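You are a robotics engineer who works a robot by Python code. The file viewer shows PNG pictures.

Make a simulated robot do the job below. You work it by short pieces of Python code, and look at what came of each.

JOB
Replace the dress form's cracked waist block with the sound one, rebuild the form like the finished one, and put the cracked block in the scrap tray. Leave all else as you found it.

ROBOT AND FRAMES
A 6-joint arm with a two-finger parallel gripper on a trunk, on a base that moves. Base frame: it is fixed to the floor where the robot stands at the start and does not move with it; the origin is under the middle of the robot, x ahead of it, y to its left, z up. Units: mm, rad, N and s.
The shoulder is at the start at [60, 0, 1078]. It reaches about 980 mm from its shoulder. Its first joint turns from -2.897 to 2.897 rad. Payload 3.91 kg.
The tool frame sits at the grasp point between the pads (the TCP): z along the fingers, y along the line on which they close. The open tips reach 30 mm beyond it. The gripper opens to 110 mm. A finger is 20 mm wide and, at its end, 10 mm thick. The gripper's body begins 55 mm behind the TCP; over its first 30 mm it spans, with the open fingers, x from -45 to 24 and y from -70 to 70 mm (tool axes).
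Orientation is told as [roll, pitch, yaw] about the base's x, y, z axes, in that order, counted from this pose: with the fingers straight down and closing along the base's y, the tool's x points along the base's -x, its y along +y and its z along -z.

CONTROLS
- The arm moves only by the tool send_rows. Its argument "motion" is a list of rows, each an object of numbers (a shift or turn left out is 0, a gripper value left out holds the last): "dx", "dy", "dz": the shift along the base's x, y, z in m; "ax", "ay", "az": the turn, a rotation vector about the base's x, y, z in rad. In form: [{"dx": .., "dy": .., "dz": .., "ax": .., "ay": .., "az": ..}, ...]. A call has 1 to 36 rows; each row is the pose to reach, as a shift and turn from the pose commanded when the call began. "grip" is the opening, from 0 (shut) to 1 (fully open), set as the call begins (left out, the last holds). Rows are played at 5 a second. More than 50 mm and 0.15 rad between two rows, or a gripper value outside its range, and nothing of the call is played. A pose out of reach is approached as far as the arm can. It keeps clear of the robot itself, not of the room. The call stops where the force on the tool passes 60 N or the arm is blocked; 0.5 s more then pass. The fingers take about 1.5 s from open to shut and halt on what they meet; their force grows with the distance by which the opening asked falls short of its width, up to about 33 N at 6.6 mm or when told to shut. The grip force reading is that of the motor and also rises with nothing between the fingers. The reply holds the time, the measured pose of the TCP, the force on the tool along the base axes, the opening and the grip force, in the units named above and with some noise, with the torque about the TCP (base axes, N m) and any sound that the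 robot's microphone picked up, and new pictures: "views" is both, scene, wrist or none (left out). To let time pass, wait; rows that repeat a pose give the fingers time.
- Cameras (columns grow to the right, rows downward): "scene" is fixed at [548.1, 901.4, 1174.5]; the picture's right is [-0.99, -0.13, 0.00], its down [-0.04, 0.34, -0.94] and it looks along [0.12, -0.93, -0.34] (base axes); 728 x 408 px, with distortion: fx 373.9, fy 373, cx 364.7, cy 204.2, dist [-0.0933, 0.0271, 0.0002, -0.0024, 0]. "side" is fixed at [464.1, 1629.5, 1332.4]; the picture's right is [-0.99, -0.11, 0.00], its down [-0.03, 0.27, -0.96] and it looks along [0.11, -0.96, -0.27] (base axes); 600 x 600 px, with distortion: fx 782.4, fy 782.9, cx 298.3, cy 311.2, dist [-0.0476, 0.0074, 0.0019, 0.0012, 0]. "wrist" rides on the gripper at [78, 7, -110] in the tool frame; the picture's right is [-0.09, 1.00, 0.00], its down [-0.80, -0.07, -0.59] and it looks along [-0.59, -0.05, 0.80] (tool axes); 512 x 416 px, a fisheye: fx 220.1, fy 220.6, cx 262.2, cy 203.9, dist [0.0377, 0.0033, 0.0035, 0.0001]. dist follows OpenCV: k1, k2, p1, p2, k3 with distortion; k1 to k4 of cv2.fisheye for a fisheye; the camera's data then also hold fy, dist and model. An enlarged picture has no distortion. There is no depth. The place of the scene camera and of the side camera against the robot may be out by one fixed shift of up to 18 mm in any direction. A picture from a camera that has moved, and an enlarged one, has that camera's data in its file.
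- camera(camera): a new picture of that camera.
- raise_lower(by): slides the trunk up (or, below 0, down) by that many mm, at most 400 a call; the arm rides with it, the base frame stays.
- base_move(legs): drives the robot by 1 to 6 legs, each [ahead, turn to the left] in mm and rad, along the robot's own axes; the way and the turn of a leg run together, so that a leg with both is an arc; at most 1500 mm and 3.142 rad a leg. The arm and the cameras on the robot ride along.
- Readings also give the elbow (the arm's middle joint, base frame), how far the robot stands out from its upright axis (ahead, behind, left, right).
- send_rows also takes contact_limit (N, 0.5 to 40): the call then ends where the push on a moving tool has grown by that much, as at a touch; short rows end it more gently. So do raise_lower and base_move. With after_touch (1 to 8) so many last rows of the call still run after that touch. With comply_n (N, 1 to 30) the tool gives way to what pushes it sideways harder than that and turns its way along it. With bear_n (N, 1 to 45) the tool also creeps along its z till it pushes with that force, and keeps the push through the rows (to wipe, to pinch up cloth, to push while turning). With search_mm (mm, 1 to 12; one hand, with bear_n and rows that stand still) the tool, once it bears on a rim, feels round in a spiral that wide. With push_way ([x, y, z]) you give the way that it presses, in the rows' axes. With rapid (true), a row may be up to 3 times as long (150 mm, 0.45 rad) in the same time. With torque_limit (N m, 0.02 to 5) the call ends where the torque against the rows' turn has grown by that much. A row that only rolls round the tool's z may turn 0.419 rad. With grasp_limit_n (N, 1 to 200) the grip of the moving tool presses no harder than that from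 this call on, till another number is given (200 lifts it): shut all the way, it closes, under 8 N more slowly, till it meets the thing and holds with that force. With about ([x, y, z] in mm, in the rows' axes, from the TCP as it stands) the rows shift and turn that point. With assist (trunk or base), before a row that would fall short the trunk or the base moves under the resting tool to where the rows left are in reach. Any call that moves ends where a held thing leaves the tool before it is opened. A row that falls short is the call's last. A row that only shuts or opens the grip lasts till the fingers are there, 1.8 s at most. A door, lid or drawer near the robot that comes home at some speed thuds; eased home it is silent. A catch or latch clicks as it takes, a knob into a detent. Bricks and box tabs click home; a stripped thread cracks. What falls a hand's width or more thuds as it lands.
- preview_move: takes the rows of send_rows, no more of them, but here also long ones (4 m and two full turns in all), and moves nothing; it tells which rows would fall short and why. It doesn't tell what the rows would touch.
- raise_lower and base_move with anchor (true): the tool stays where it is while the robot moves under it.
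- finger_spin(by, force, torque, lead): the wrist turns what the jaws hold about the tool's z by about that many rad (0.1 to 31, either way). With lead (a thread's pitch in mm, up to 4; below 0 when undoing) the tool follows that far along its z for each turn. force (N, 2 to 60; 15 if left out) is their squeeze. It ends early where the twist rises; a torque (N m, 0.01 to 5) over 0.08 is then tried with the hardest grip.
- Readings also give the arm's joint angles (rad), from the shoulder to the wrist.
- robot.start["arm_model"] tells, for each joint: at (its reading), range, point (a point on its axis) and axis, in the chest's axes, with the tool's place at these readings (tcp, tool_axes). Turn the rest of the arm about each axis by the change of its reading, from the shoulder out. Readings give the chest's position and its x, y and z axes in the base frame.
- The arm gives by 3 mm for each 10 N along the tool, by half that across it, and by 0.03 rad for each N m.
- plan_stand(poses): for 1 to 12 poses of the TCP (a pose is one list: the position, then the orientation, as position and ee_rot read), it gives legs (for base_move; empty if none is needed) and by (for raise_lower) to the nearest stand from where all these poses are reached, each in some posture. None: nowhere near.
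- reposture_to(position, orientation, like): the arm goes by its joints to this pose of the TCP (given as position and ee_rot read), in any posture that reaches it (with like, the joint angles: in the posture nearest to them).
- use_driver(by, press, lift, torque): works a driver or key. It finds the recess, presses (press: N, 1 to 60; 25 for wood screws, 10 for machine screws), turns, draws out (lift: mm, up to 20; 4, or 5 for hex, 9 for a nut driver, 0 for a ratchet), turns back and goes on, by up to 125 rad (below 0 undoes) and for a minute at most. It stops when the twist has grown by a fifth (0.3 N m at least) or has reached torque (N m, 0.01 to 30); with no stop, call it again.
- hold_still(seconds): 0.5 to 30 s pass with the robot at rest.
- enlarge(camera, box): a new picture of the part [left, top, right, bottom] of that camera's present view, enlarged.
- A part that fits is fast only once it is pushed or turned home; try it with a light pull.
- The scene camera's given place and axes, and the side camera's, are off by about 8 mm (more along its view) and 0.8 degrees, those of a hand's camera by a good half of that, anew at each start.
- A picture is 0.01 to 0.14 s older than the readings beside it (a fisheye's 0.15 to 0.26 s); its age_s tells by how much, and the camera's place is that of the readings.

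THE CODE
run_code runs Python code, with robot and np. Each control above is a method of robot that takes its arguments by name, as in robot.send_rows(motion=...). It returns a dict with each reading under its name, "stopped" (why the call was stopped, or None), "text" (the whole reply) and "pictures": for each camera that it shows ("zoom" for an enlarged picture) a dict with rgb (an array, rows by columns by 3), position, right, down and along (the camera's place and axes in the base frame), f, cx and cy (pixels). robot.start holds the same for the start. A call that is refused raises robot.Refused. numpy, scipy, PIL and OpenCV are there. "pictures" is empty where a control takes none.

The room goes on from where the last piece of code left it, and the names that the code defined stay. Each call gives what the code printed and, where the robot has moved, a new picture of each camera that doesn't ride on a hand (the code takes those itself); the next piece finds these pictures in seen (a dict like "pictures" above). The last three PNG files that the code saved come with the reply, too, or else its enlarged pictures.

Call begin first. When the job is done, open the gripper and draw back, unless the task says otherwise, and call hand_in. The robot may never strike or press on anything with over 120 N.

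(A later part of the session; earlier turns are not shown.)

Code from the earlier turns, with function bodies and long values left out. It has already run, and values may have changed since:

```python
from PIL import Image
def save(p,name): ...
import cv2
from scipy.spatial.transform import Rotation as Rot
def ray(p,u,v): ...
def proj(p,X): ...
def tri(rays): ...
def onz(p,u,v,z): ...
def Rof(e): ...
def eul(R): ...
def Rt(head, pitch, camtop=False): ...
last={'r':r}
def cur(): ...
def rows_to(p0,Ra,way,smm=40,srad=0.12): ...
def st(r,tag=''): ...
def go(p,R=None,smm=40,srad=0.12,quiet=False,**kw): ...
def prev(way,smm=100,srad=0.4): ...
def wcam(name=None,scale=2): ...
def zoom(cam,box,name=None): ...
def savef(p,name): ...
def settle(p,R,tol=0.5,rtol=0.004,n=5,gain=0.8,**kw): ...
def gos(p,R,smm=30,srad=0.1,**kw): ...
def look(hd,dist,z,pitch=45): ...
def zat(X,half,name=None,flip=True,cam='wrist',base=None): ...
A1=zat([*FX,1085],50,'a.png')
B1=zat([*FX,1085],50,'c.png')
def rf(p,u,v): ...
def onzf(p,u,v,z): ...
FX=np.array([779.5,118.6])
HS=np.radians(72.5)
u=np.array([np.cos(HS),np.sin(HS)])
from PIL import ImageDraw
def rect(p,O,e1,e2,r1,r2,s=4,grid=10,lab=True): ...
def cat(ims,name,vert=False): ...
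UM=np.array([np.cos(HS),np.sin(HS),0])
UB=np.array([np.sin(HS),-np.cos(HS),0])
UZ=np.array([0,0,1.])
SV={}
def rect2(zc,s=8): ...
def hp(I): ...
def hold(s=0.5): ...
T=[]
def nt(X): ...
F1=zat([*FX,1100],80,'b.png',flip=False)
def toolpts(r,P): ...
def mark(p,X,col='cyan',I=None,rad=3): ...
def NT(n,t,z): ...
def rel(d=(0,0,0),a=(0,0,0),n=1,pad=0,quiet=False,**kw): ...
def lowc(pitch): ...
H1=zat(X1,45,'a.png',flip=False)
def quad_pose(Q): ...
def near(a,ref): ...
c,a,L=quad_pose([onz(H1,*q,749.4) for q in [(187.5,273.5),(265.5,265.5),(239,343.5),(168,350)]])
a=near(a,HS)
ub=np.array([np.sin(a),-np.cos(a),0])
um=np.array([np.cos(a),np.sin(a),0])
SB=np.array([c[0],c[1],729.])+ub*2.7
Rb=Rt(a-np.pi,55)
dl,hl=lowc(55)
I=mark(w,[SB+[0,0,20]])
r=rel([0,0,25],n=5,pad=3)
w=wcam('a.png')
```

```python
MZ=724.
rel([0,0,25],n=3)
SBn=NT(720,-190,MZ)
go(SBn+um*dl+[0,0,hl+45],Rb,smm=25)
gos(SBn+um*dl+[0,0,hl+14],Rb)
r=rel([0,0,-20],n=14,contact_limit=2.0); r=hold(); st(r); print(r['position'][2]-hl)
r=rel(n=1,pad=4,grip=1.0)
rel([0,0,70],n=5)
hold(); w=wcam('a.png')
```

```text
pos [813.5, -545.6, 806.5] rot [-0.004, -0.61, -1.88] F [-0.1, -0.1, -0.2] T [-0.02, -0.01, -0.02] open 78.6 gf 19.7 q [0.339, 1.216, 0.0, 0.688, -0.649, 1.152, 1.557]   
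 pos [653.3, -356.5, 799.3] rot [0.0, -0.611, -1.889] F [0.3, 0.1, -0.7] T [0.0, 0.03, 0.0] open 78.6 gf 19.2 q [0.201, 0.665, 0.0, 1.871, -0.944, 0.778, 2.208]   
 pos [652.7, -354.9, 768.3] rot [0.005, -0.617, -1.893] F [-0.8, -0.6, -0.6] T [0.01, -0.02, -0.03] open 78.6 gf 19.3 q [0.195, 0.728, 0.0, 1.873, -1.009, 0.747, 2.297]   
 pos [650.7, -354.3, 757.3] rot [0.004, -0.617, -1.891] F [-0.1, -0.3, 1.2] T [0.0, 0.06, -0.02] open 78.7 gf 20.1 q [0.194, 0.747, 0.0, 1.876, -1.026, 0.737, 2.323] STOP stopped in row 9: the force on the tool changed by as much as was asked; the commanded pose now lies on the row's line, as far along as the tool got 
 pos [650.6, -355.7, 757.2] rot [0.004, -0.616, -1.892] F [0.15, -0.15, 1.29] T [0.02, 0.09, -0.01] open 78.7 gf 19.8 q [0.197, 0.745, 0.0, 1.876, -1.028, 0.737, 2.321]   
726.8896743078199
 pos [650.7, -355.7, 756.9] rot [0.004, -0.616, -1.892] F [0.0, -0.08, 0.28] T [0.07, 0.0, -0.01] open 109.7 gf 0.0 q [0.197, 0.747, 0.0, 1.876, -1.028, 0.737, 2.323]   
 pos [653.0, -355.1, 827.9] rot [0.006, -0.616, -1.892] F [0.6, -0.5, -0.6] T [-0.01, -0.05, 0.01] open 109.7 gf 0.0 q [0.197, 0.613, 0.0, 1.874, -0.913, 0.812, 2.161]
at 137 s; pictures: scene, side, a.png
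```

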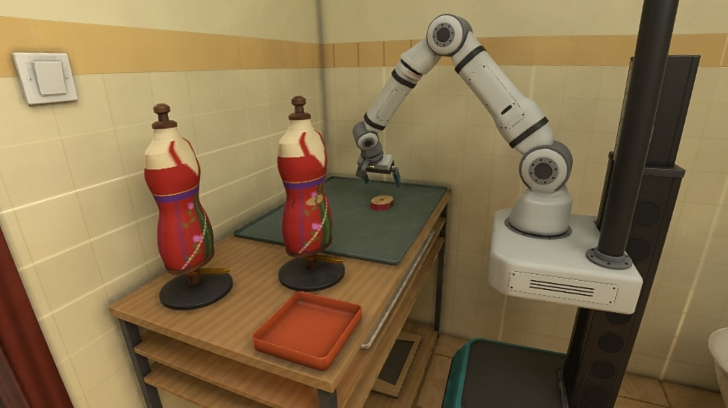

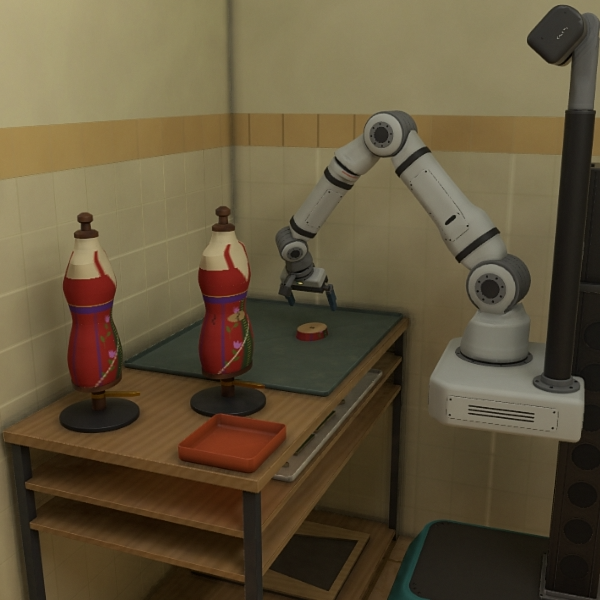

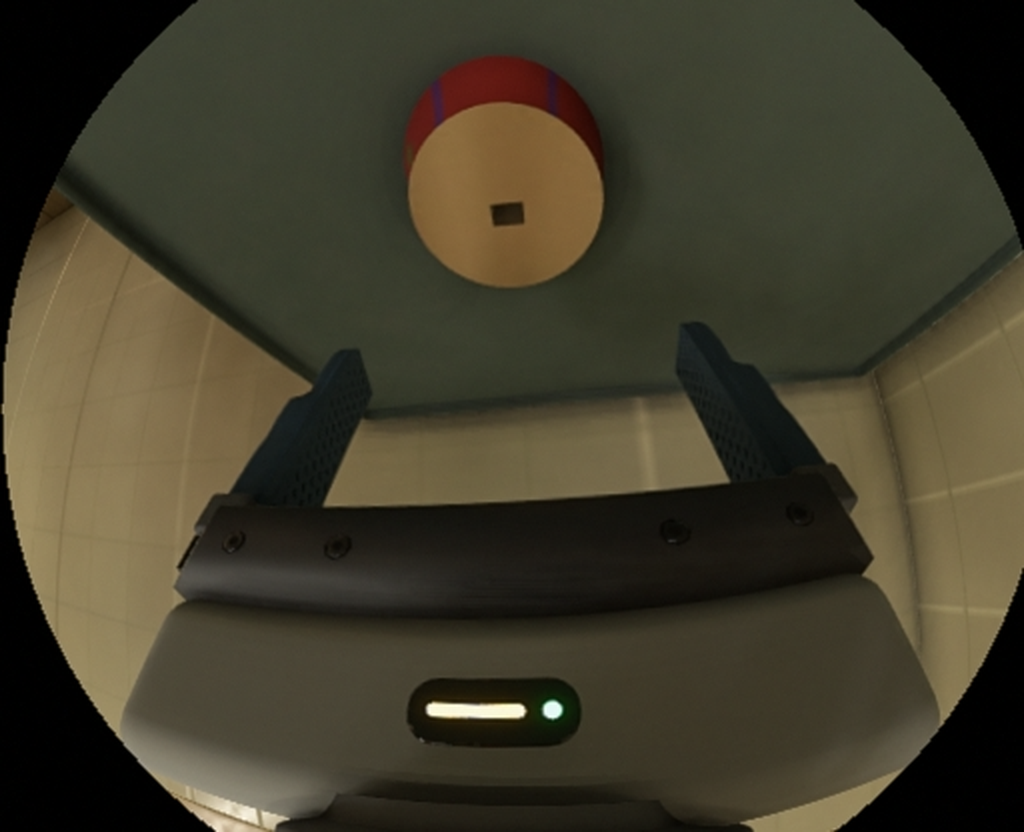

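```python
from scipy import ndimage as ndi
from scipy.optimize import least_squares
def find_quad(p,uv,rad=110,frac=0.78,dbg=None):
    g=cv2.GaussianBlur(p['rgb'][...,0].astype(np.float32),(0,0),0.8)
    H,Wd=g.shape; yy,xx=np.mgrid[:H,:Wd]; rr=np.hypot(xx-uv[0],yy-uv[1])
    bg=cv2.medianBlur(p['rgb'][...,0].copy(),201).astype(np.float32)
    m=(g<bg*frac)&(rr<rad)
    lab,n=ndi.label(ndi.binary_opening(m,iterations=1))
    best=None
    for i in range(1,n+1):
        mm=lab==i; A=mm.sum()
        if A<300: continue
        cy,cx=ndi.center_of_mass(mm); s=np.hypot(cx-uv[0],cy-uv[1])
        if best is None or s<best[0]: best=(s,mm)
    mm=ndi.binary_fill_holes(best[1]).astype(np.uint8)
    cnt=max(cv2.findContours(mm,cv2.RETR_EXTERNAL,cv2.CHAIN_APPROX_NONE)[0],key=len)
    hull=cv2.convexHull(cnt)
    for eps in np.arange(1,30,0.5):
        q=cv2.approxPolyDP(hull,eps,True)[:,0].astype(float)
        if len(q)<=4: break
    assert len(q)==4
    return refine_quad(g,q)
def refine_quad(g,q,w=4):
    for it in range(2):
        lines=[];c=q.mean(0)
        for i in range(4):
            a,b=q[i],q[(i+1)%4]; t=(b-a)/np.linalg.norm(b-a); nrm=np.array([t[1],-t[0]])
            if nrm@(a-c)<0: nrm=-nrm
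            s=np.linspace(-w,w,int(w*8)+1); P=[]
            for f in np.linspace(0.15,0.85,20):
                o=a+(b-a)*f; pr=ndi.map_coordinates(g,[o[1]+s*nrm[1],o[0]+s*nrm[0]],order=3)
                d=np.gradient(pr); d=np.clip(d-0.5*d.max(),0,None)
                if d.sum()>0: P.append(o+nrm*(d@s)/d.sum())
            v=cv2.fitLine(np.array(P,np.float32),cv2.DIST_HUBER,0,0.01,0.01).ravel()
            lines.append(np.cross([v[2],v[3],1],[v[2]+v[0],v[3]+v[1],1]))
        q=np.array([(lambda x:x[:2]/x[2])(np.cross(lines[i-1].astype(float),lines[i].astype(float))) for i in range(4)])
    return q
CAMT=np.array([78,7,-110.]); CAMA=np.array([[-0.088,0.996,0],[-0.8,-0.07,-0.595],[-0.591,-0.051,0.805]])
def viewpose(X,R,d,up=15,side=0):
    v=CAMA[2]*np.cos(np.radians(up))-CAMA[1]*np.sin(np.radians(up))+CAMA[0]*np.tan(np.radians(side)); v/=np.linalg.norm(v)
    return np.array(X)-R@(CAMT+v*d)
HB=onz(w,507.5/2,214/2,746.); print(HB)
CAL=[]
def calview(R,d,up=15,side=0,move=True):
    if move:
        p=viewpose(HB,R,d,up,side); assert p[2]>795,p
        go(p,R,quiet=True)
    r=hold(); z=zat(HB,43); uv=proj(z,HB)[0]
    q=find_quad(z,uv); CAL.append((z,r,q)); print(r['position'],r['joint angles'],q.mean(0)-uv)
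calview(None,0,move=False)
calview(Rt(HS-np.pi,75),230,10)
calview(Rt(HS-np.pi+0.8,80),230,15,10)
calview(Rt(HS-np.pi+1.6,85),230,15,-10)
calview(Rt(HS-np.pi+2.4,85),230,20,0)
calview(Rt(HS,80),230,15,0)
ims=[]
for z,r,q in CAL:
    I=Image.fromarray(z['rgb']); ImageDraw.Draw(I).polygon([tuple(x) for x in q],outline='cyan'); c=q.mean(0); ims.append(I.crop((c[0]-100,c[1]-100,c[0]+100,c[1]+100)))
cat(ims,'a.png')
```

```text
[ 647.41 -356.99  746.  ]
[651.9, -356.6, 825.7] [0.197, 0.614, 0.0, 1.873, -0.913, 0.813, 2.162] [0.45 0.85]
[664.2, -310.0, 834.1] [0.232, 0.543, 0.0, 1.868, -0.396, 0.73, 1.705] [-3.32 24.56]
[598.6, -355.2, 843.8] [0.452, 0.435, 0.0, 2.012, -0.131, 0.538, 0.497] [-15.83  30.49]
[652.6, -314.9, 846.5] [0.361, 0.489, 0.0, 1.897, 0.038, 0.677, -0.34] [-40.88   8.59]
[648.3, -358.0, 857.6] [0.452, 0.538, 0.0, 1.775, 0.115, 0.805, -1.29] [-39.4   -8.92]
[640.3, -377.7, 847.6] [0.52, 0.609, 0.0, 1.684, 0.201, 0.939, -2.145] [-28.89 -30.42]
at 148 s; pictures: scene, side, a.png
```

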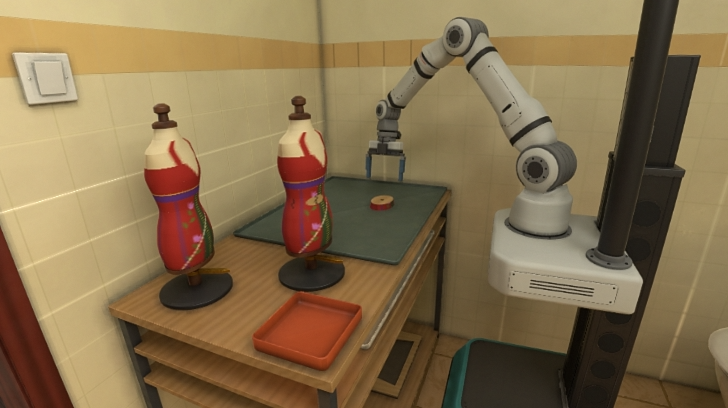

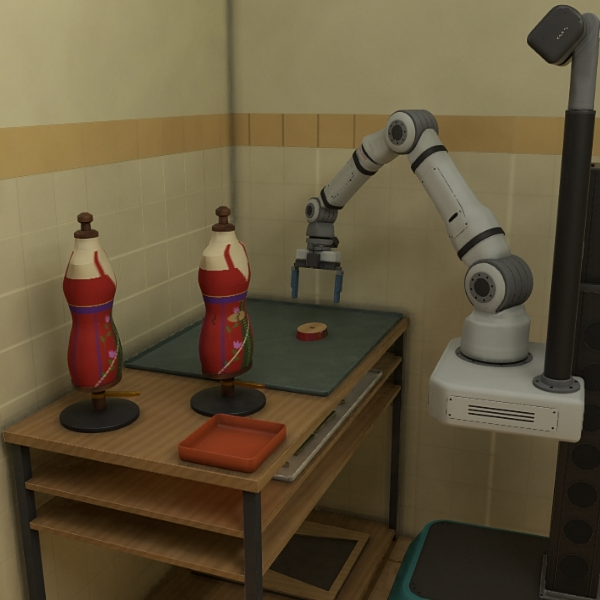

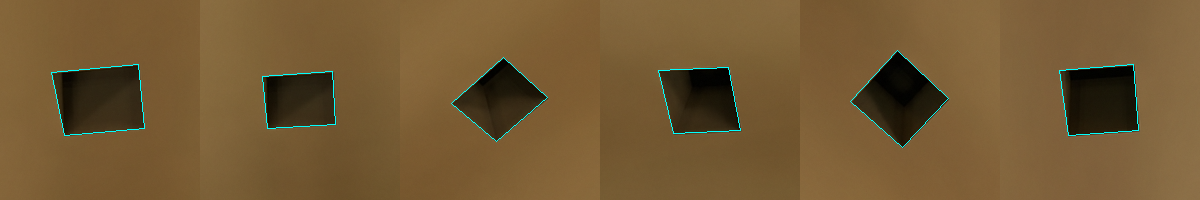

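```python
calview(Rt(HS-np.pi+1.6,90),340,10,0)
calview(Rt(HS,90,True),380,25,10)
calview(Rt(HS,70,True),230,10,0)
calview(Rt(HS,55,True),200,5,-15)
calview(Rt(HS,40,True),190,5,0)
calview(Rt(HS,40,True),215,20,15)
calview(Rt(HS,40,True),350,5,0)
calview(Rt(HS,40,True),300,30,-15)
calview(Rt(HS-0.6,40,True),220,10,0)
calview(Rt(HS+0.6,45,True),220,10,0)
calview(Rt(HS,40,True),200,0,0)
def fix(p,x=None):
    x=CX if x is None else x
    M=np.array([p['right'],p['down'],p['along']]).T
    U,_,Vt=np.linalg.svd(M); M=U@Vt
    q=dict(p); q['position']=np.array(p['position'])+M@x[:3]; M=M@Rot.from_rotvec(x[3:6]).as_matrix()
    q['right'],q['down'],q['along']=M.T; return q
def qcenter(q):
    h=np.c_[q,np.ones(4)]; x=np.cross(np.cross(h[0],h[2]),np.cross(h[1],h[3])); return x[:2]/x[2]
def res(x):
    out=[]
    for z,r,q in CAL:
        p=fix(z,x); o,d=ray(p,*qcenter(q)); e=(x[6:9]-o)-d*((x[6:9]-o)@d); out+=[e@p['right'],e@p['down']]
    return np.r_[out,x[:3]/5,x[3:6]/0.008]
sol=least_squares(res,np.r_[np.zeros(6),HB],x_scale=[1,1,1,.005,.005,.005,1,1,1]); CX=sol.x[:6]
print(sol.x[:3],np.degrees(sol.x[3:6]),sol.x[6:]); print(sol.fun[:-6].reshape(-1,2).T)
print('sd',np.sqrt(np.diag(np.linalg.inv(sol.jac.T@sol.jac)))*[1,1,1,57,57,57,1,1,1])
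```

```text
[579.7, -331.8, 942.0] [0.466, 0.29, 0.0, 1.902, -0.003, 0.955, -0.419] [-30.3   11.37]
[584.3, -336.7, 1002.2] [0.468, 0.236, 0.0, 1.799, -0.002, 1.105, 1.171] [-3.67 14.57]
[645.1, -366.8, 842.8] [0.553, 0.648, 0.0, 1.656, 0.361, 1.033, 0.874] [ 4.2  35.77]
[694.1, -388.0, 801.0] [0.588, 0.899, 0.0, 1.372, 0.555, 1.253, 0.778] [-5.62 48.82]
[641.9, -381.7, 794.9] [0.696, 0.935, 0.0, 1.435, 0.677, 1.424, 0.611] [ 1.98 57.8 ]
Traceback (most recent call last):
  File "code32", line 6, in <module>
    calview(Rt(HS,40,True),215,20,15)
    ~~~~~~~^^^^^^^^^^^^^^^^^^^^^^^^^^
  File "code31", line 46, in calview
    p=viewpose(HB,R,d,up,side); assert p[2]>795,p
                                       ^^^^^^^^
AssertionError: [ 569.3  -413.87  792.1 ]
at 160 s; pictures: scene, side, 311_zoom.png, 315_zoom.png, 319_zoom.png
```

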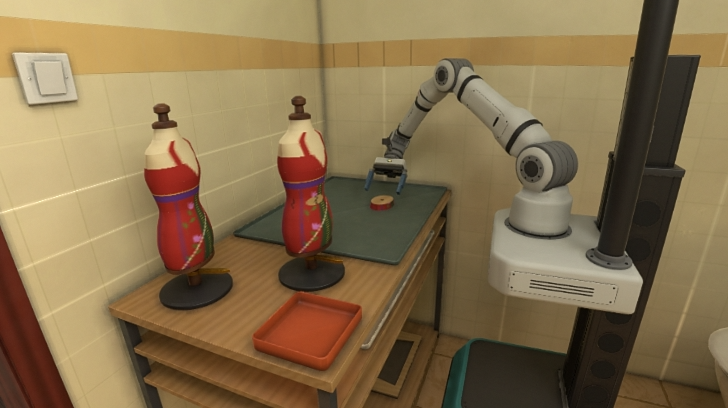

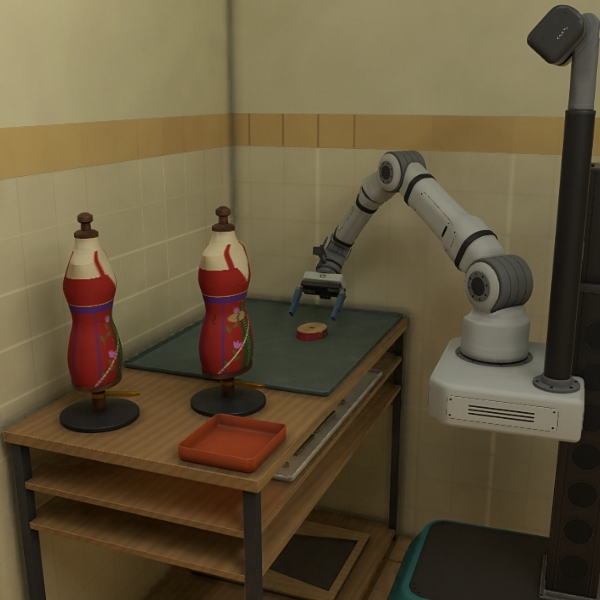

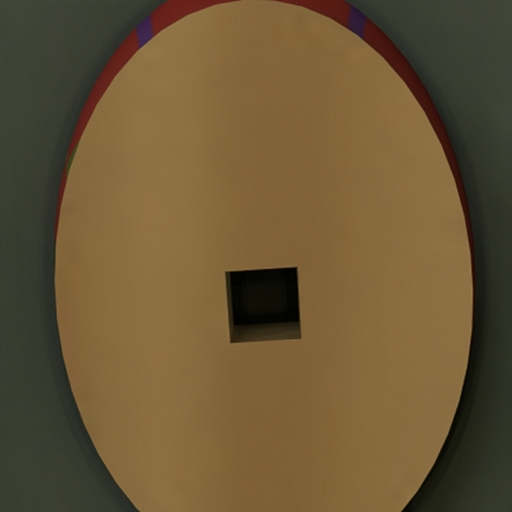

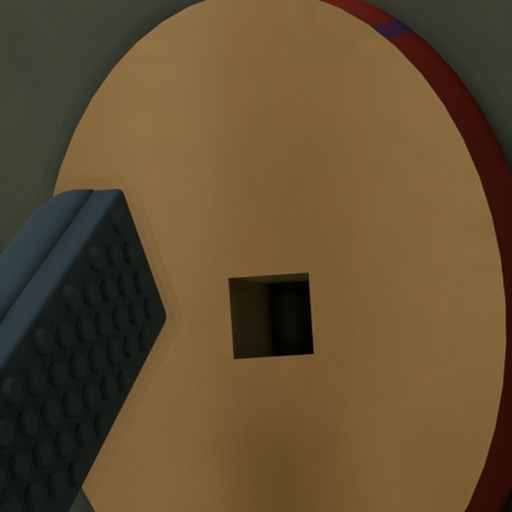

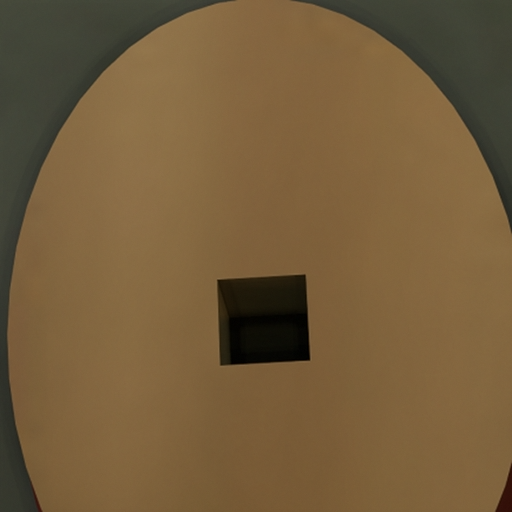

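```python
def safe(p,R):
    wr=np.array(p)-R[:,2]*205; return p[2]>795 and nt(wr)[1]>-400
for a_ in [(Rt(HS,40,True),230,5,15),(Rt(HS,40,True),350,5,0),(Rt(HS,50,True),300,12,-20),(Rt(HS-0.6,40,True),230,12,0),(Rt(HS-0.6,50,True),280,30,0),(Rt(HS+0.6,50,True),220,8,0),(Rt(HS,40,True),200,0,0)]:
    p=viewpose(HB,*a_)
    if safe(p,a_[0]): calview(*a_)
    else: print('skip',p)
def fix(p,x=None):
    x=CX if x is None else x
    M=np.array([p['right'],p['down'],p['along']]).T
    U,_,Vt=np.linalg.svd(M); M=U@Vt
    q=dict(p); q['position']=np.array(p['position'])+M@x[:3]; M=M@Rot.from_rotvec(x[3:6]).as_matrix()
    q['right'],q['down'],q['along']=M.T; return q
def qcenter(q):
    h=np.c_[q,np.ones(4)]; x=np.cross(np.cross(h[0],h[2]),np.cross(h[1],h[3])); return x[:2]/x[2]
def res(x):
    out=[]
    for z,r,q in CAL:
        p=fix(z,x); o,d=ray(p,*qcenter(q)); e=(x[6:9]-o)-d*((x[6:9]-o)@d); out+=[e@p['right'],e@p['down']]
    return np.r_[out,x[:3]/5,x[3:6]/0.008]
sol=least_squares(res,np.r_[np.zeros(6),HB],x_scale=[1,1,1,.005,.005,.005,1,1,1]); CX=sol.x[:6]
print(sol.x[:3],np.degrees(sol.x[3:6]),sol.x[6:]); print(sol.fun[:-6].reshape(-1,2).T)
print('sd',np.sqrt(np.diag(np.linalg.inv(sol.jac.T@sol.jac)))*[1,1,1,57,57,57,1,1,1])
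for z,r,q in CAL:
    c,a,L=quad_pose([onz(fix(z),*x,sol.x[8]) for x in q]); print(c,round(np.degrees(near(a,HS)),1),L)
Image.fromarray(CAL[-1][0]['rgb']).save('a.png')
```

```text
[583.9, -375.7, 832.0] [0.77, 0.801, 0.0, 1.599, 0.635, 1.433, 0.546] [12.51 51.  ]
skip [ 632.2  -433.98  946.73]
[724.0, -457.9, 875.7] [0.642, 1.044, 0.0, 0.887, 0.576, 1.627, 0.909] [-15.12  30.59]
[600.1, -397.6, 821.2] [0.833, 0.714, 0.0, 1.819, 1.012, 1.093, 0.696] [16.28 33.13]
[530.4, -443.6, 845.8] [0.944, 0.632, 0.0, 1.801, 0.784, 1.079, 0.787] [ 9.42 16.64]
[659.1, -387.2, 827.8] [0.559, 0.965, 0.0, 1.187, 0.298, 1.628, 0.396] [-21.38  50.51]
[643.8, -369.8, 809.2] [0.682, 0.894, 0.0, 1.478, 0.691, 1.415, 0.616] [-1.01 54.95]
[ 0.57 -3.14  7.93] [ 0.13  0.48 -0.04] [ 647.73 -362.33  743.11]
[[ 0.12  0.44 -0.92 -0.56 -0.05  0.34 -0.09  0.69 -0.71 -0.22  0.03 -0.7
   1.04 -0.43  0.01  0.62  0.51]
 [ 0.63 -0.53 -1.27  0.49 -0.61  0.81  0.24  0.38  0.39  0.18  0.2  -0.81
  -0.27 -0.13 -0.38 -0.14  0.75]]
sd [1.03 1.05 1.31 0.25 0.25 0.23 0.38 0.37 0.7 ]
[ 648.03 -361.34  743.11] 71.9 [12.8  12.67 12.78 12.72]
[ 647.03 -362.91  743.11] 71.9 [12.88 12.86 12.92 12.52]
[ 649.34 -363.29  743.11] 71.8 [12.81 12.84 12.91 12.83]
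[ 647.47 -361.56  743.11] 71.6 [12.75 12.73 12.79 12.7 ]
[ 648.36 -361.99  743.11] 71.9 [12.76 12.79 12.81 12.76]
[ 647.66 -363.38  743.11] 71.8 [12.74 12.68 12.75 12.74]
[ 647.6  -362.18  743.11] 71.5 [12.67 12.75 12.71 12.4 ]
[ 647.2  -361.75  743.11] 71.8 [12.65 12.69 12.62 12.56]
[ 648.55 -362.22  743.11] 71.7 [12.82 12.73 12.8  12.77]
[ 648.02 -362.25  743.11] 71.7 [12.8  12.8  12.82 12.77]
[ 647.77 -362.11  743.11] 71.7 [12.74 12.77 12.75 12.79]
[ 648.08 -363.36  743.11] 71.8 [12.74 12.75 12.68 12.75]
[ 646.55 -362.06  743.11] 71.6 [12.66 12.67 12.71 12.71]
[ 647.86 -362.77  743.11] 71.8 [12.74 12.75 12.7  12.78]
[ 647.31 -362.62  743.11] 71.7 [12.68 12.69 12.59 12.7 ]
[ 647.16 -362.6   743.11] 71.7 [12.76 12.75 12.75 12.77]
[ 647.54 -361.42  743.11] 71.6 [12.83 12.82 12.82 12.84]
at 172 s; pictures: scene, side, a.png
```

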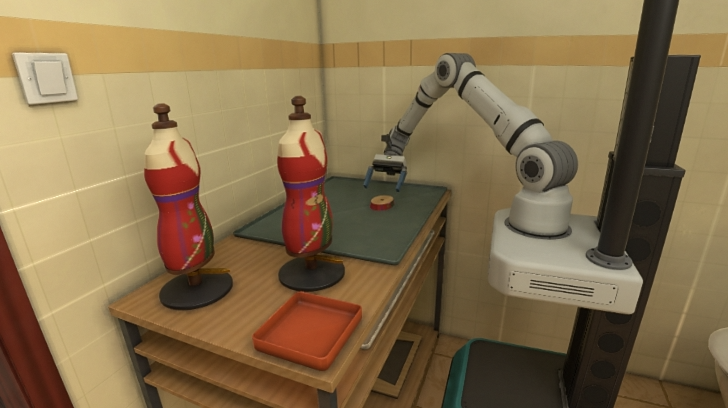

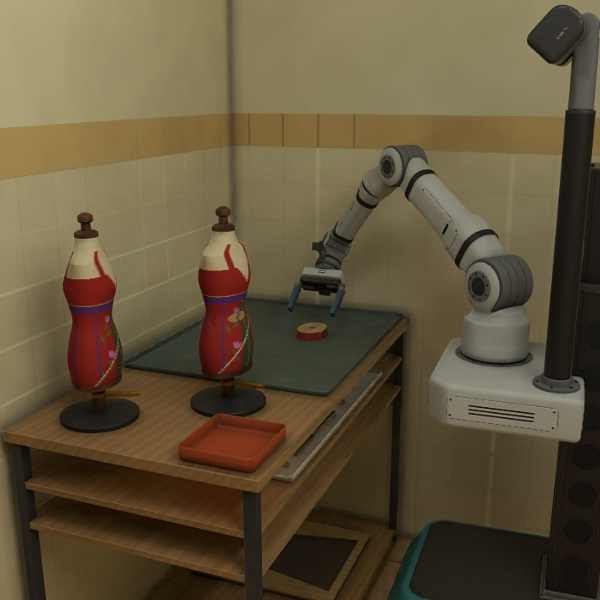

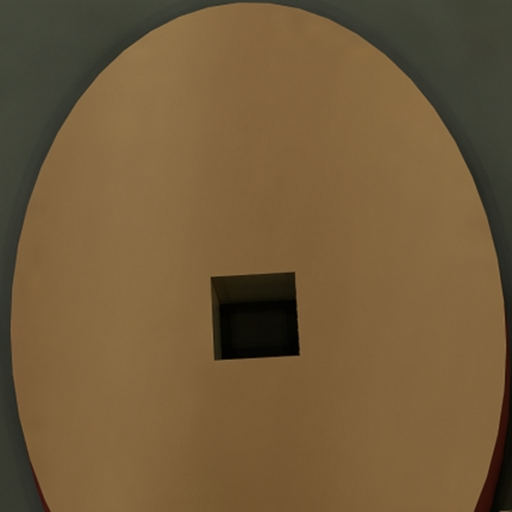

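```python
for n,a,b in [('knob top',(313,11),(332,28)),('collar mid',(323,180),(340,200)),('strapL in',(264,330),(227,328)),('strapR out',(440,314),(365,362))]:
    print(n,tri([rf(fix(A1),*a),rf(fix(B1),*b)]))
print(onz(fix(F1),246,243,1122),onz(fix(F1),250,287,1094))
RG=Rt(HS,40,True); dl,hl=lowc(40); print(dl,hl)
go([660,-250,1000],RG,quiet=True)
go([*(FX-u*160),1150],RG,quiet=True)
go([*(FX-u*50),1180],RG,smm=15); hold()
F2=fix(zat([*FX,1100],60))
rect(F2,[*FX,1093],UB,UM,(-40,40),(-40,40),s=8).save('a.png')
cat([rect(fix(SV[1070]),[*FX,0],UB,UZ,(-50,50),(1020,1135),s=6,grid=5),rect(fix(T[5][0]),[*FX,0],UB,UZ,(-55,55),(910,1025),s=6,grid=5)],'b.png')
```

```text
knob top (array([ 779.14,  122.26, 1135.26]), [1.0, 1.0])
collar mid (array([ 779.28,  122.25, 1094.13]), [0.6, 0.6])
strapL in (array([ 761.76,  144.94, 1065.08]), [0.5, 0.5])
strapR out (array([ 753.63,  104.55, 1064.96]), [0.3, 0.3])
[ 781.31  123.25 1122.  ] [ 780.21  120.15 1094.  ]
16.553457196703945 26.944072721785957
 pos [764.4, 73.6, 1182.5] rot [-0.006, 0.88, -1.885] F [0.4, -0.2, 0.5] T [-0.01, 0.01, 0.04] open 109.7 gf 0.0 q [-0.134, 0.232, 0.0, 1.51, 0.897, 1.304, 1.574]
at 178 s; pictures: scene, side, a.png, b.png
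```

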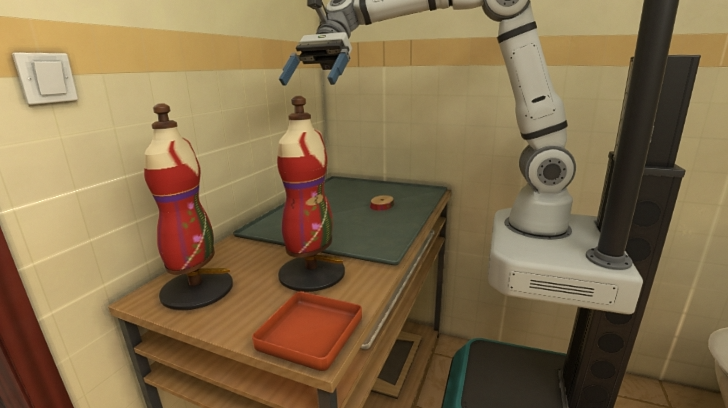

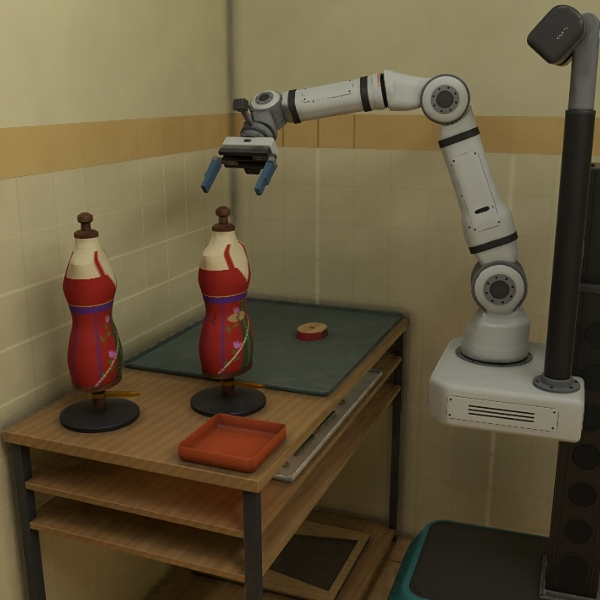

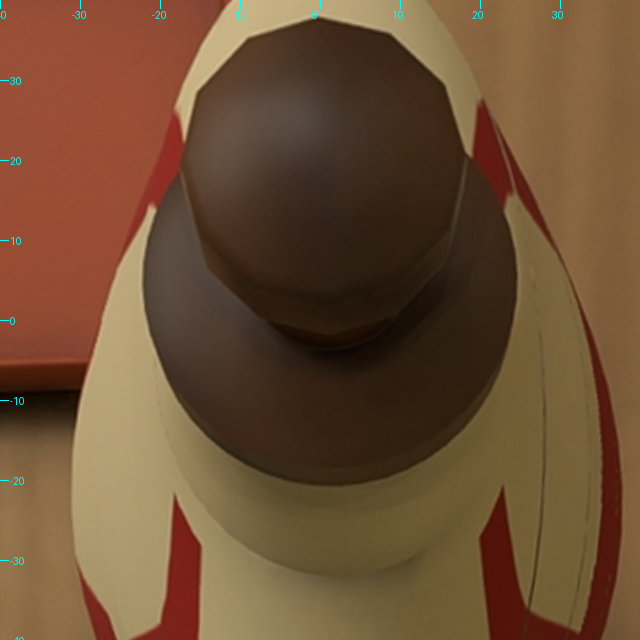

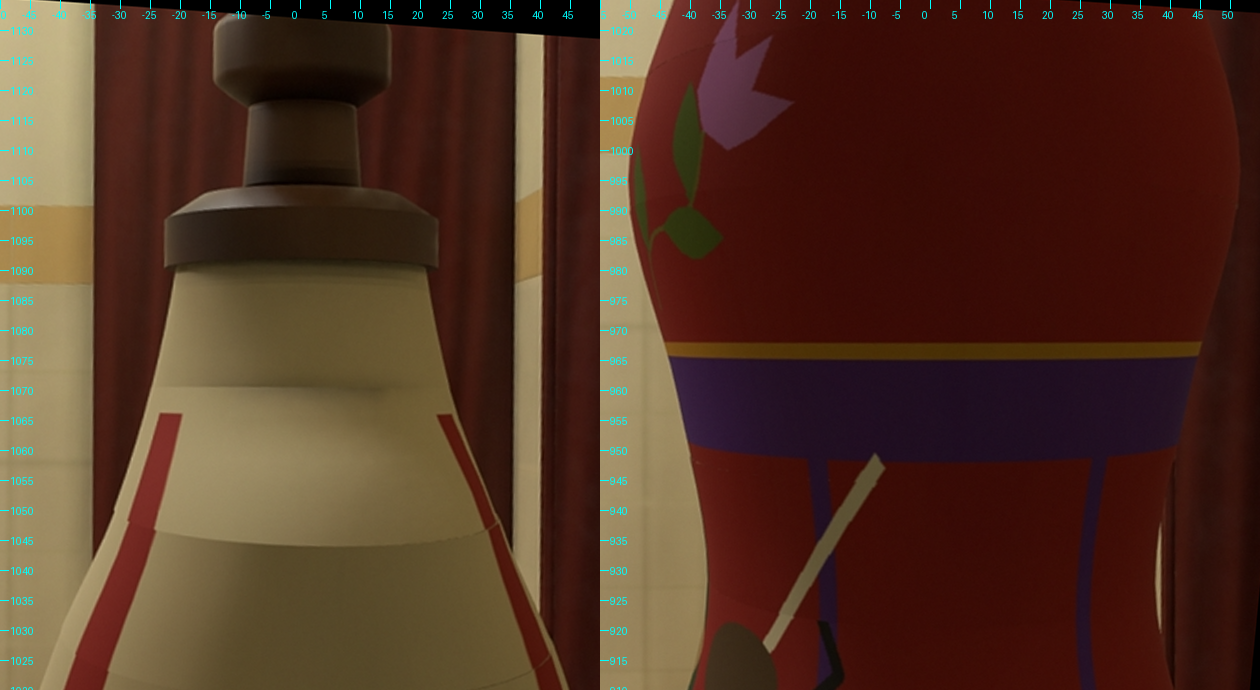

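```python
FX=np.array([781.4,121.4]); F3=np.array([*FX,0.])
Pk=F3+[0,0,1127]-RG[:,2]*18
rel(n=1,pad=2,grip=0.55,quiet=True)
gos(Pk+[0,0,35],RG); gos(Pk,RG,smm=6); hold()
w=fix(zat([*FX,1120],60,'a.png',flip=False))
zoom('scene',[250,60,370,128],'b.png')
```

```text
pos [777.2, 109.0, 1174.2] rot [-0.002, 0.873, -1.883] F [-0.9, 0.1, 0.1] T [0.0, 0.0, -0.01] open 60.6 gf 0.0 q [-0.206, 0.264, 0.0, 1.489, 0.892, 1.241, 1.613]   
 pos [778.7, 107.6, 1138.8] rot [0.012, 0.878, -1.872] F [-0.2, 0.2, -0.5] T [0.02, 0.0, 0.0] open 60.6 gf 0.0 q [-0.206, 0.272, 0.0, 1.574, 0.923, 1.176, 1.524]
at 190 s; pictures: scene, side, a.png, b.png
```

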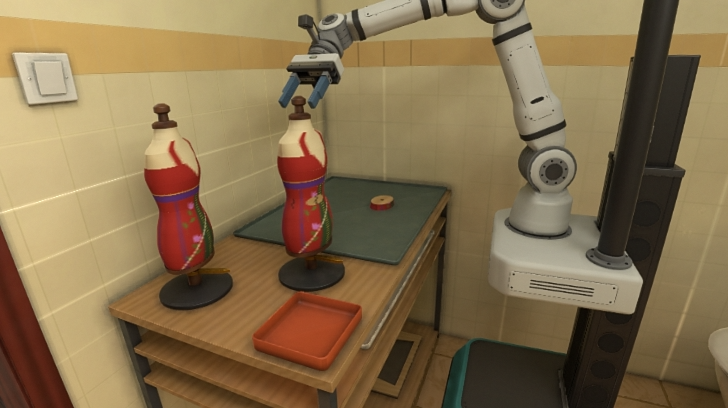

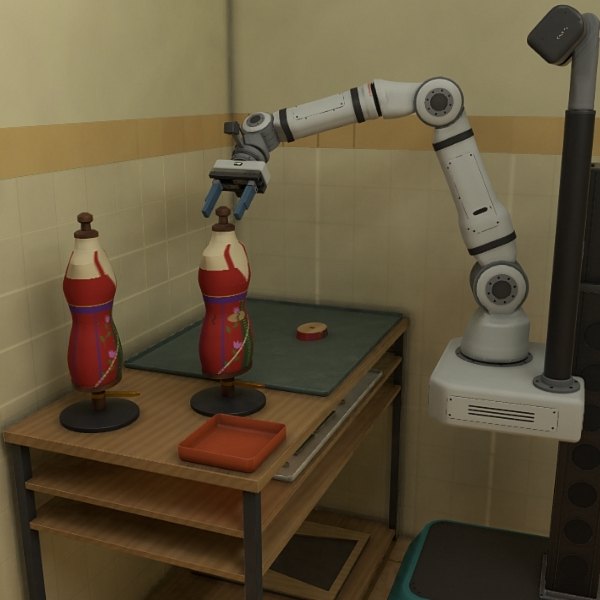

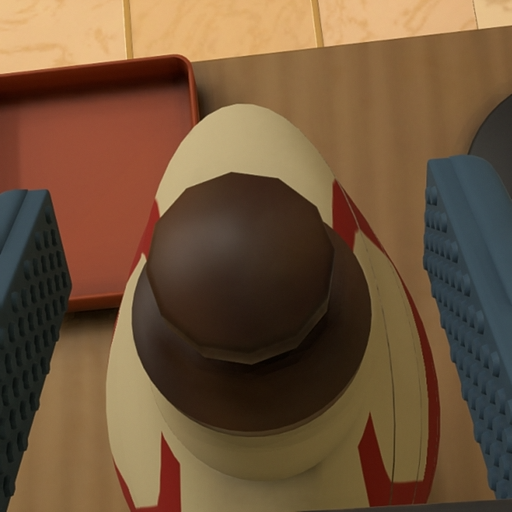

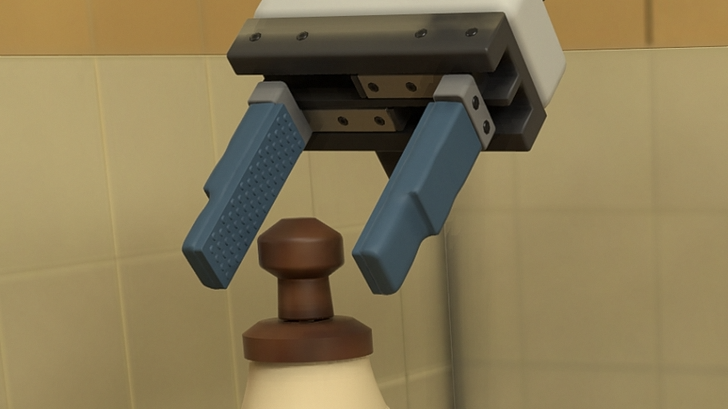

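```python
rel(-UB*1,n=1,pad=1)
r=rel(n=1,pad=7,grip=0.0,grasp_limit_n=20)
r=hold(1); st(r); cap_pose=cur()
r=rel([0,0,8],n=8,contact_limit=4); r=hold(1); st(r)
zoom('scene',[250,60,370,128],'b.png')
```

```text
pos [777.6, 106.7, 1139.5] rot [0.012, 0.878, -1.872] F [-0.3, 0.9, 0.3] T [-0.02, -0.01, -0.03] open 60.6 gf 0.1 q [-0.204, 0.271, 0.0, 1.576, 0.923, 1.178, 1.524]   
 pos [778.0, 106.8, 1139.8] rot [0.015, 0.878, -1.87] F [1.3, 0.13, 0.73] T [0.03, -0.06, -0.01] open 28.3 gf 19.4 q [-0.204, 0.269, 0.0, 1.576, 0.925, 1.178, 1.522]   
 pos [777.9, 106.8, 1139.8] rot [0.015, 0.878, -1.87] F [2.84, 0.54, 1.35] T [0.02, -0.02, 0.0] open 28.3 gf 19.7 q [-0.204, 0.269, 0.0, 1.576, 0.925, 1.178, 1.522]   
 pos [778.0, 106.8, 1139.9] rot [0.012, 0.874, -1.871] F [1.5, -0.7, -0.2] T [-0.04, -0.02, -0.06] open 28.3 gf 18.8 q [-0.204, 0.269, 0.0, 1.576, 0.922, 1.178, 1.525] STOP stopped in row 4: the force on the tool changed by as much as was asked; the commanded pose now lies on the row's line, as far along as the tool got 
 pos [778.0, 106.8, 1139.9] rot [0.012, 0.875, -1.869] F [1.9, -0.67, -0.51] T [-0.05, 0.0, -0.01] open 28.3 gf 18.8 q [-0.204, 0.269, 0.0, 1.576, 0.922, 1.178, 1.525]
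at 197 s; pictures: scene, side, b.png
```

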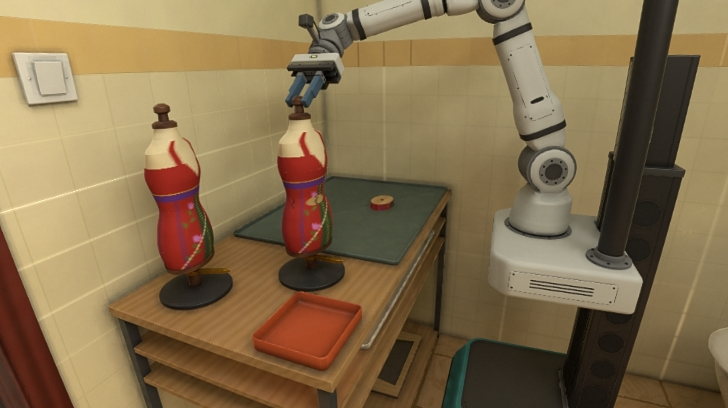

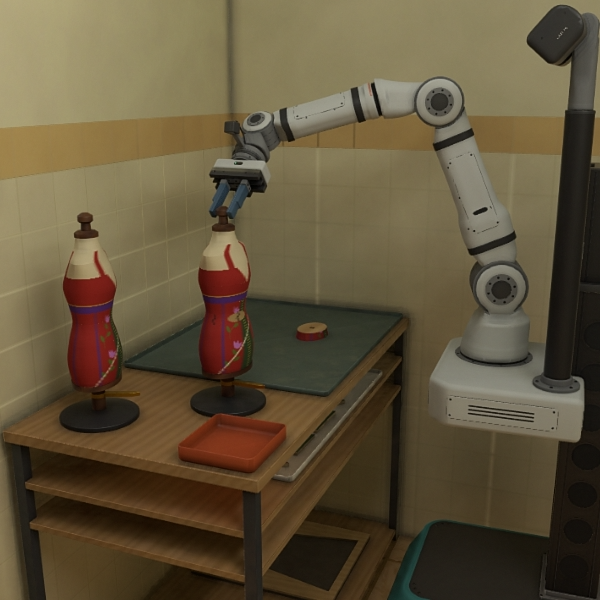

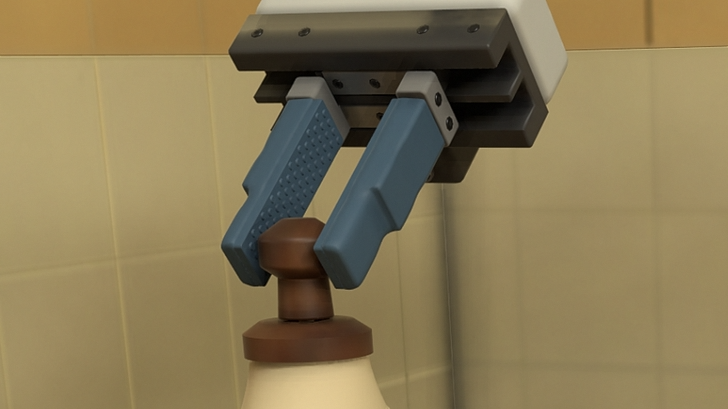

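```python
r=rel([0.5,-0.15,0],n=1,pad=3)
for i in range(6):
    r=rel([0,0,0.6],n=1,pad=3)
    F=np.array(r['mean force'])
    if F[2]<-6: break
zoom('scene',[250,60,370,128],'b.png')
```

```text
pos [778.0, 106.8, 1139.8] rot [0.012, 0.875, -1.869] F [-0.29, -0.37, 0.1] T [-0.03, 0.0, -0.03] open 28.3 gf 18.5 q [-0.204, 0.271, 0.0, 1.574, 0.923, 1.178, 1.524]   
 pos [778.1, 106.8, 1139.9] rot [0.011, 0.873, -1.872] F [-1.29, -0.32, -0.4] T [-0.07, 0.02, 0.0] open 28.3 gf 19.4 q [-0.206, 0.271, 0.0, 1.573, 0.92, 1.18, 1.529]   
 pos [775.9, 107.2, 1139.4] rot [0.009, 0.869, -1.873] F [-2.75, -1.23, -5.27] T [-0.11, 0.04, 0.02] open 28.3 gf 18.9 q [-0.206, 0.271, 0.0, 1.569, 0.913, 1.182, 1.534]   
 pos [775.9, 107.2, 1139.4] rot [0.009, 0.869, -1.873] F [-3.16, 0.66, -5.69] T [-0.12, -0.02, -0.01] open 28.3 gf 19.2 q [-0.206, 0.271, 0.0, 1.569, 0.915, 1.182, 1.532]   
 pos [775.9, 107.2, 1139.4] rot [0.009, 0.869, -1.873] F [-3.13, 0.97, -5.52] T [-0.13, 0.04, 0.03] open 28.3 gf 18.9 q [-0.206, 0.271, 0.0, 1.569, 0.915, 1.182, 1.532]   
 pos [775.9, 107.2, 1139.4] rot [0.007, 0.867, -1.873] F [-3.67, 0.55, -7.79] T [-0.14, 0.02, -0.05] open 28.3 gf 19.0 q [-0.206, 0.271, 0.0, 1.569, 0.913, 1.183, 1.534]
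at 203 s; pictures: scene, side, b.png
```

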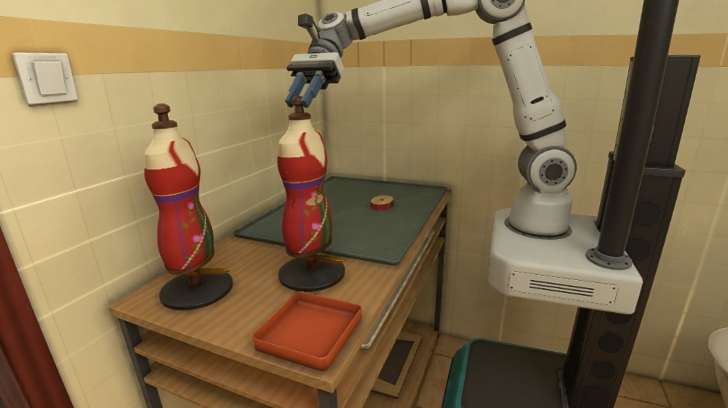

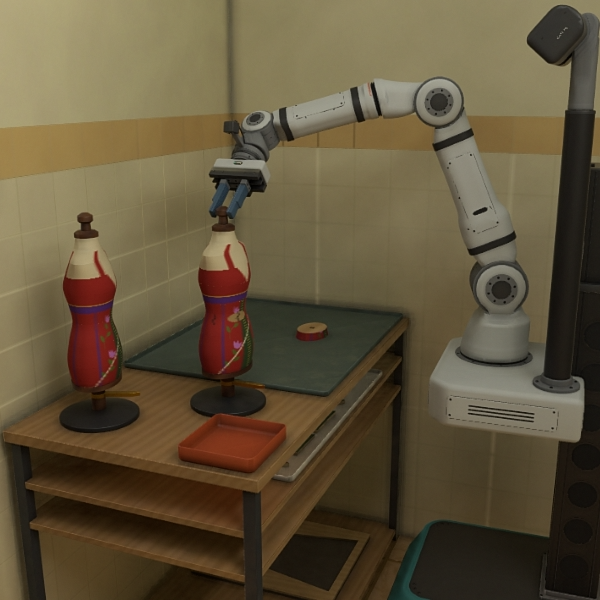

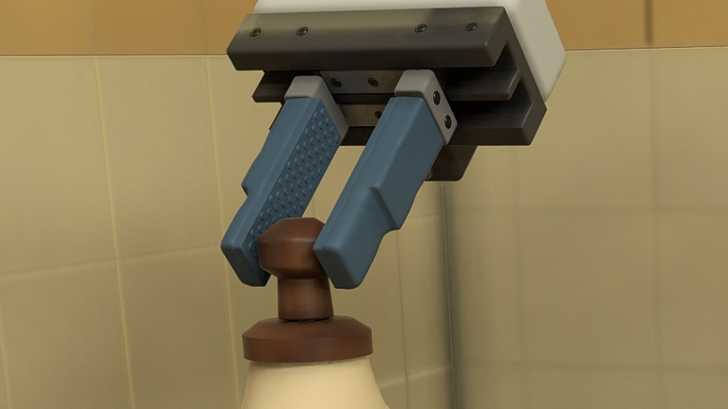

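```python
r=rel([0.2,0,-2.6],n=3,pad=3)
r=rel(n=1,pad=3,grip=0.55)
rel([0,0,45],n=4)
go(F3-UM*150+[0,0,1185],RG,quiet=True)
go(F3-UM*230+[0,0,1150],Rt(HS,90,True),quiet=True)
go(F3-UM*230+[0,0,1150],Rt(HS-np.pi/2,90),quiet=True)
go(F3-UM*200+[0,0,1150],Rt(HS,80),quiet=True)
go(F3-UM*110+[0,0,1130],Rt(HS,30),grip=1.0)
gos(F3-UM*30+[0,0,1119],Rt(HS,30),smm=10); hold()
K1=zat([*FX,1108],43); savef(K1,'a.png'); print(fix(K1)['position'])
```

```text
pos [775.9, 107.2, 1139.4] rot [0.007, 0.869, -1.873] F [-2.67, -1.33, -3.73] T [-0.12, 0.09, 0.02] open 28.3 gf 19.1 q [-0.206, 0.271, 0.0, 1.569, 0.915, 1.182, 1.534]   
 pos [776.0, 107.2, 1139.0] rot [0.007, 0.869, -1.873] F [-0.21, 0.08, -0.12] T [-0.02, -0.02, 0.03] open 60.4 gf 0.0 q [-0.206, 0.272, 0.0, 1.569, 0.915, 1.182, 1.532]   
 pos [780.7, 109.2, 1184.9] rot [0.007, 0.869, -1.873] F [-0.2, 0.8, -0.4] T [-0.01, 0.02, 0.01] open 60.4 gf 0.1 q [-0.208, 0.265, 0.0, 1.456, 0.88, 1.257, 1.634]   
 pos [747.9, 17.2, 1131.9] rot [0.0, -1.046, 1.264] F [-0.7, 0.4, -1.2] T [0.0, 0.0, -0.01] open 110.1 gf 0.1 q [0.021, 0.248, 0.0, 1.707, 1.093, 1.339, -1.885]   
 pos [774.1, 91.3, 1118.1] rot [0.007, -1.048, 1.256] F [-0.2, -0.1, 1.0] T [0.02, 0.04, -0.01] open 110.1 gf 0.0 q [-0.134, 0.284, 0.0, 1.693, 1.143, 1.199, -1.836]   
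[ 727.35  -25.52 1103.24]
at 225 s; pictures: scene, side, a.png
```

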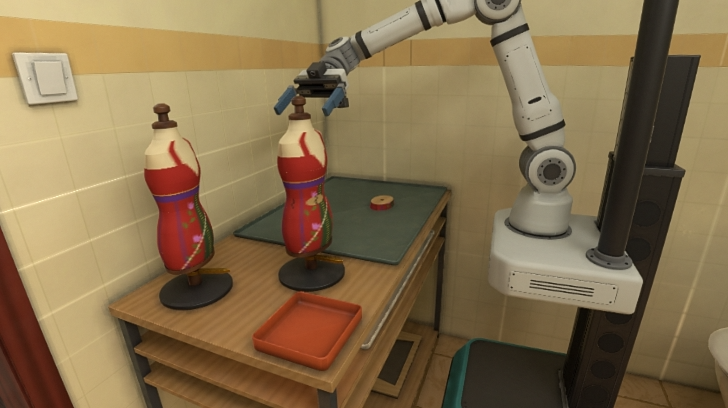

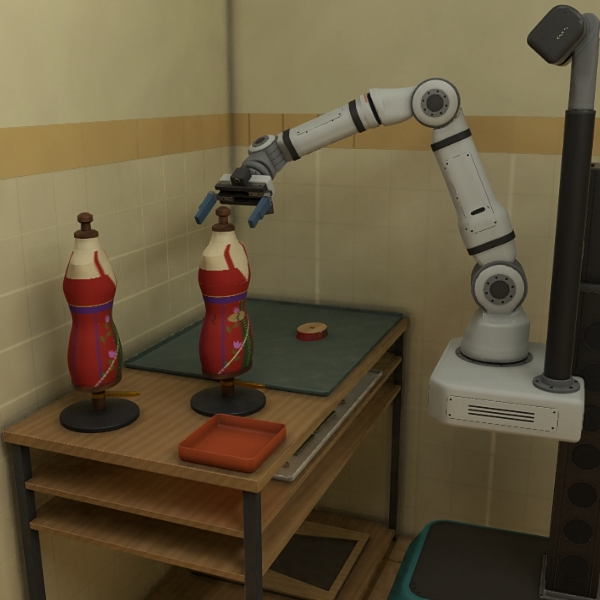

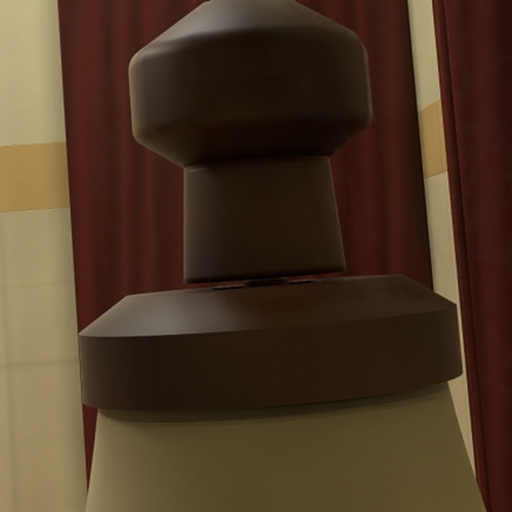

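```python
go(F3-UM*110+[0,0,1150],Rt(HS,30),quiet=True,smm=20)
go(F3-UM*110+[0,0,1200],Rt(HS-0.5,80),quiet=True)
RK=Rt(-0.04,90)
go(F3+[0,0,1190],RK,grip=0.5,smm=20); 
go(F3+[0,0,1175],RK,smm=5); r=hold(); st(r)
K2=fix(zat([*FX,1125],50,'a.png',flip=False))
print(K2['position'])
rect(K2,[*FX,1127],[0,-1,0],[1,0,0],(-40,40),(-40,40),s=8).save('b.png')
```

```text
pos [782.6, 120.0, 1191.6] rot [0.004, 0.001, -0.04] F [0.3, 0.8, -0.4] T [0.02, -0.01, -0.03] open 57.0 gf 0.0 q [-0.489, 0.504, 0.0, 0.876, 0.005, 1.761, 0.297]   
 pos [780.9, 120.8, 1174.0] rot [0.0, 0.001, -0.04] F [0.5, 0.9, -0.3] T [-0.02, 0.01, -0.04] open 54.5 gf 0.1 q [-0.492, 0.48, 0.0, 0.97, 0.0, 1.691, 0.3]   
 pos [780.8, 120.7, 1174.1] rot [0.0, 0.001, -0.04] F [-0.01, -0.27, 0.19] T [-0.01, 0.02, -0.03] open 54.5 gf 0.0 q [-0.492, 0.48, 0.0, 0.97, 0.0, 1.691, 0.3]   
[ 704.04  132.18 1274.46]
at 233 s; pictures: scene, side, a.png, b.png
```

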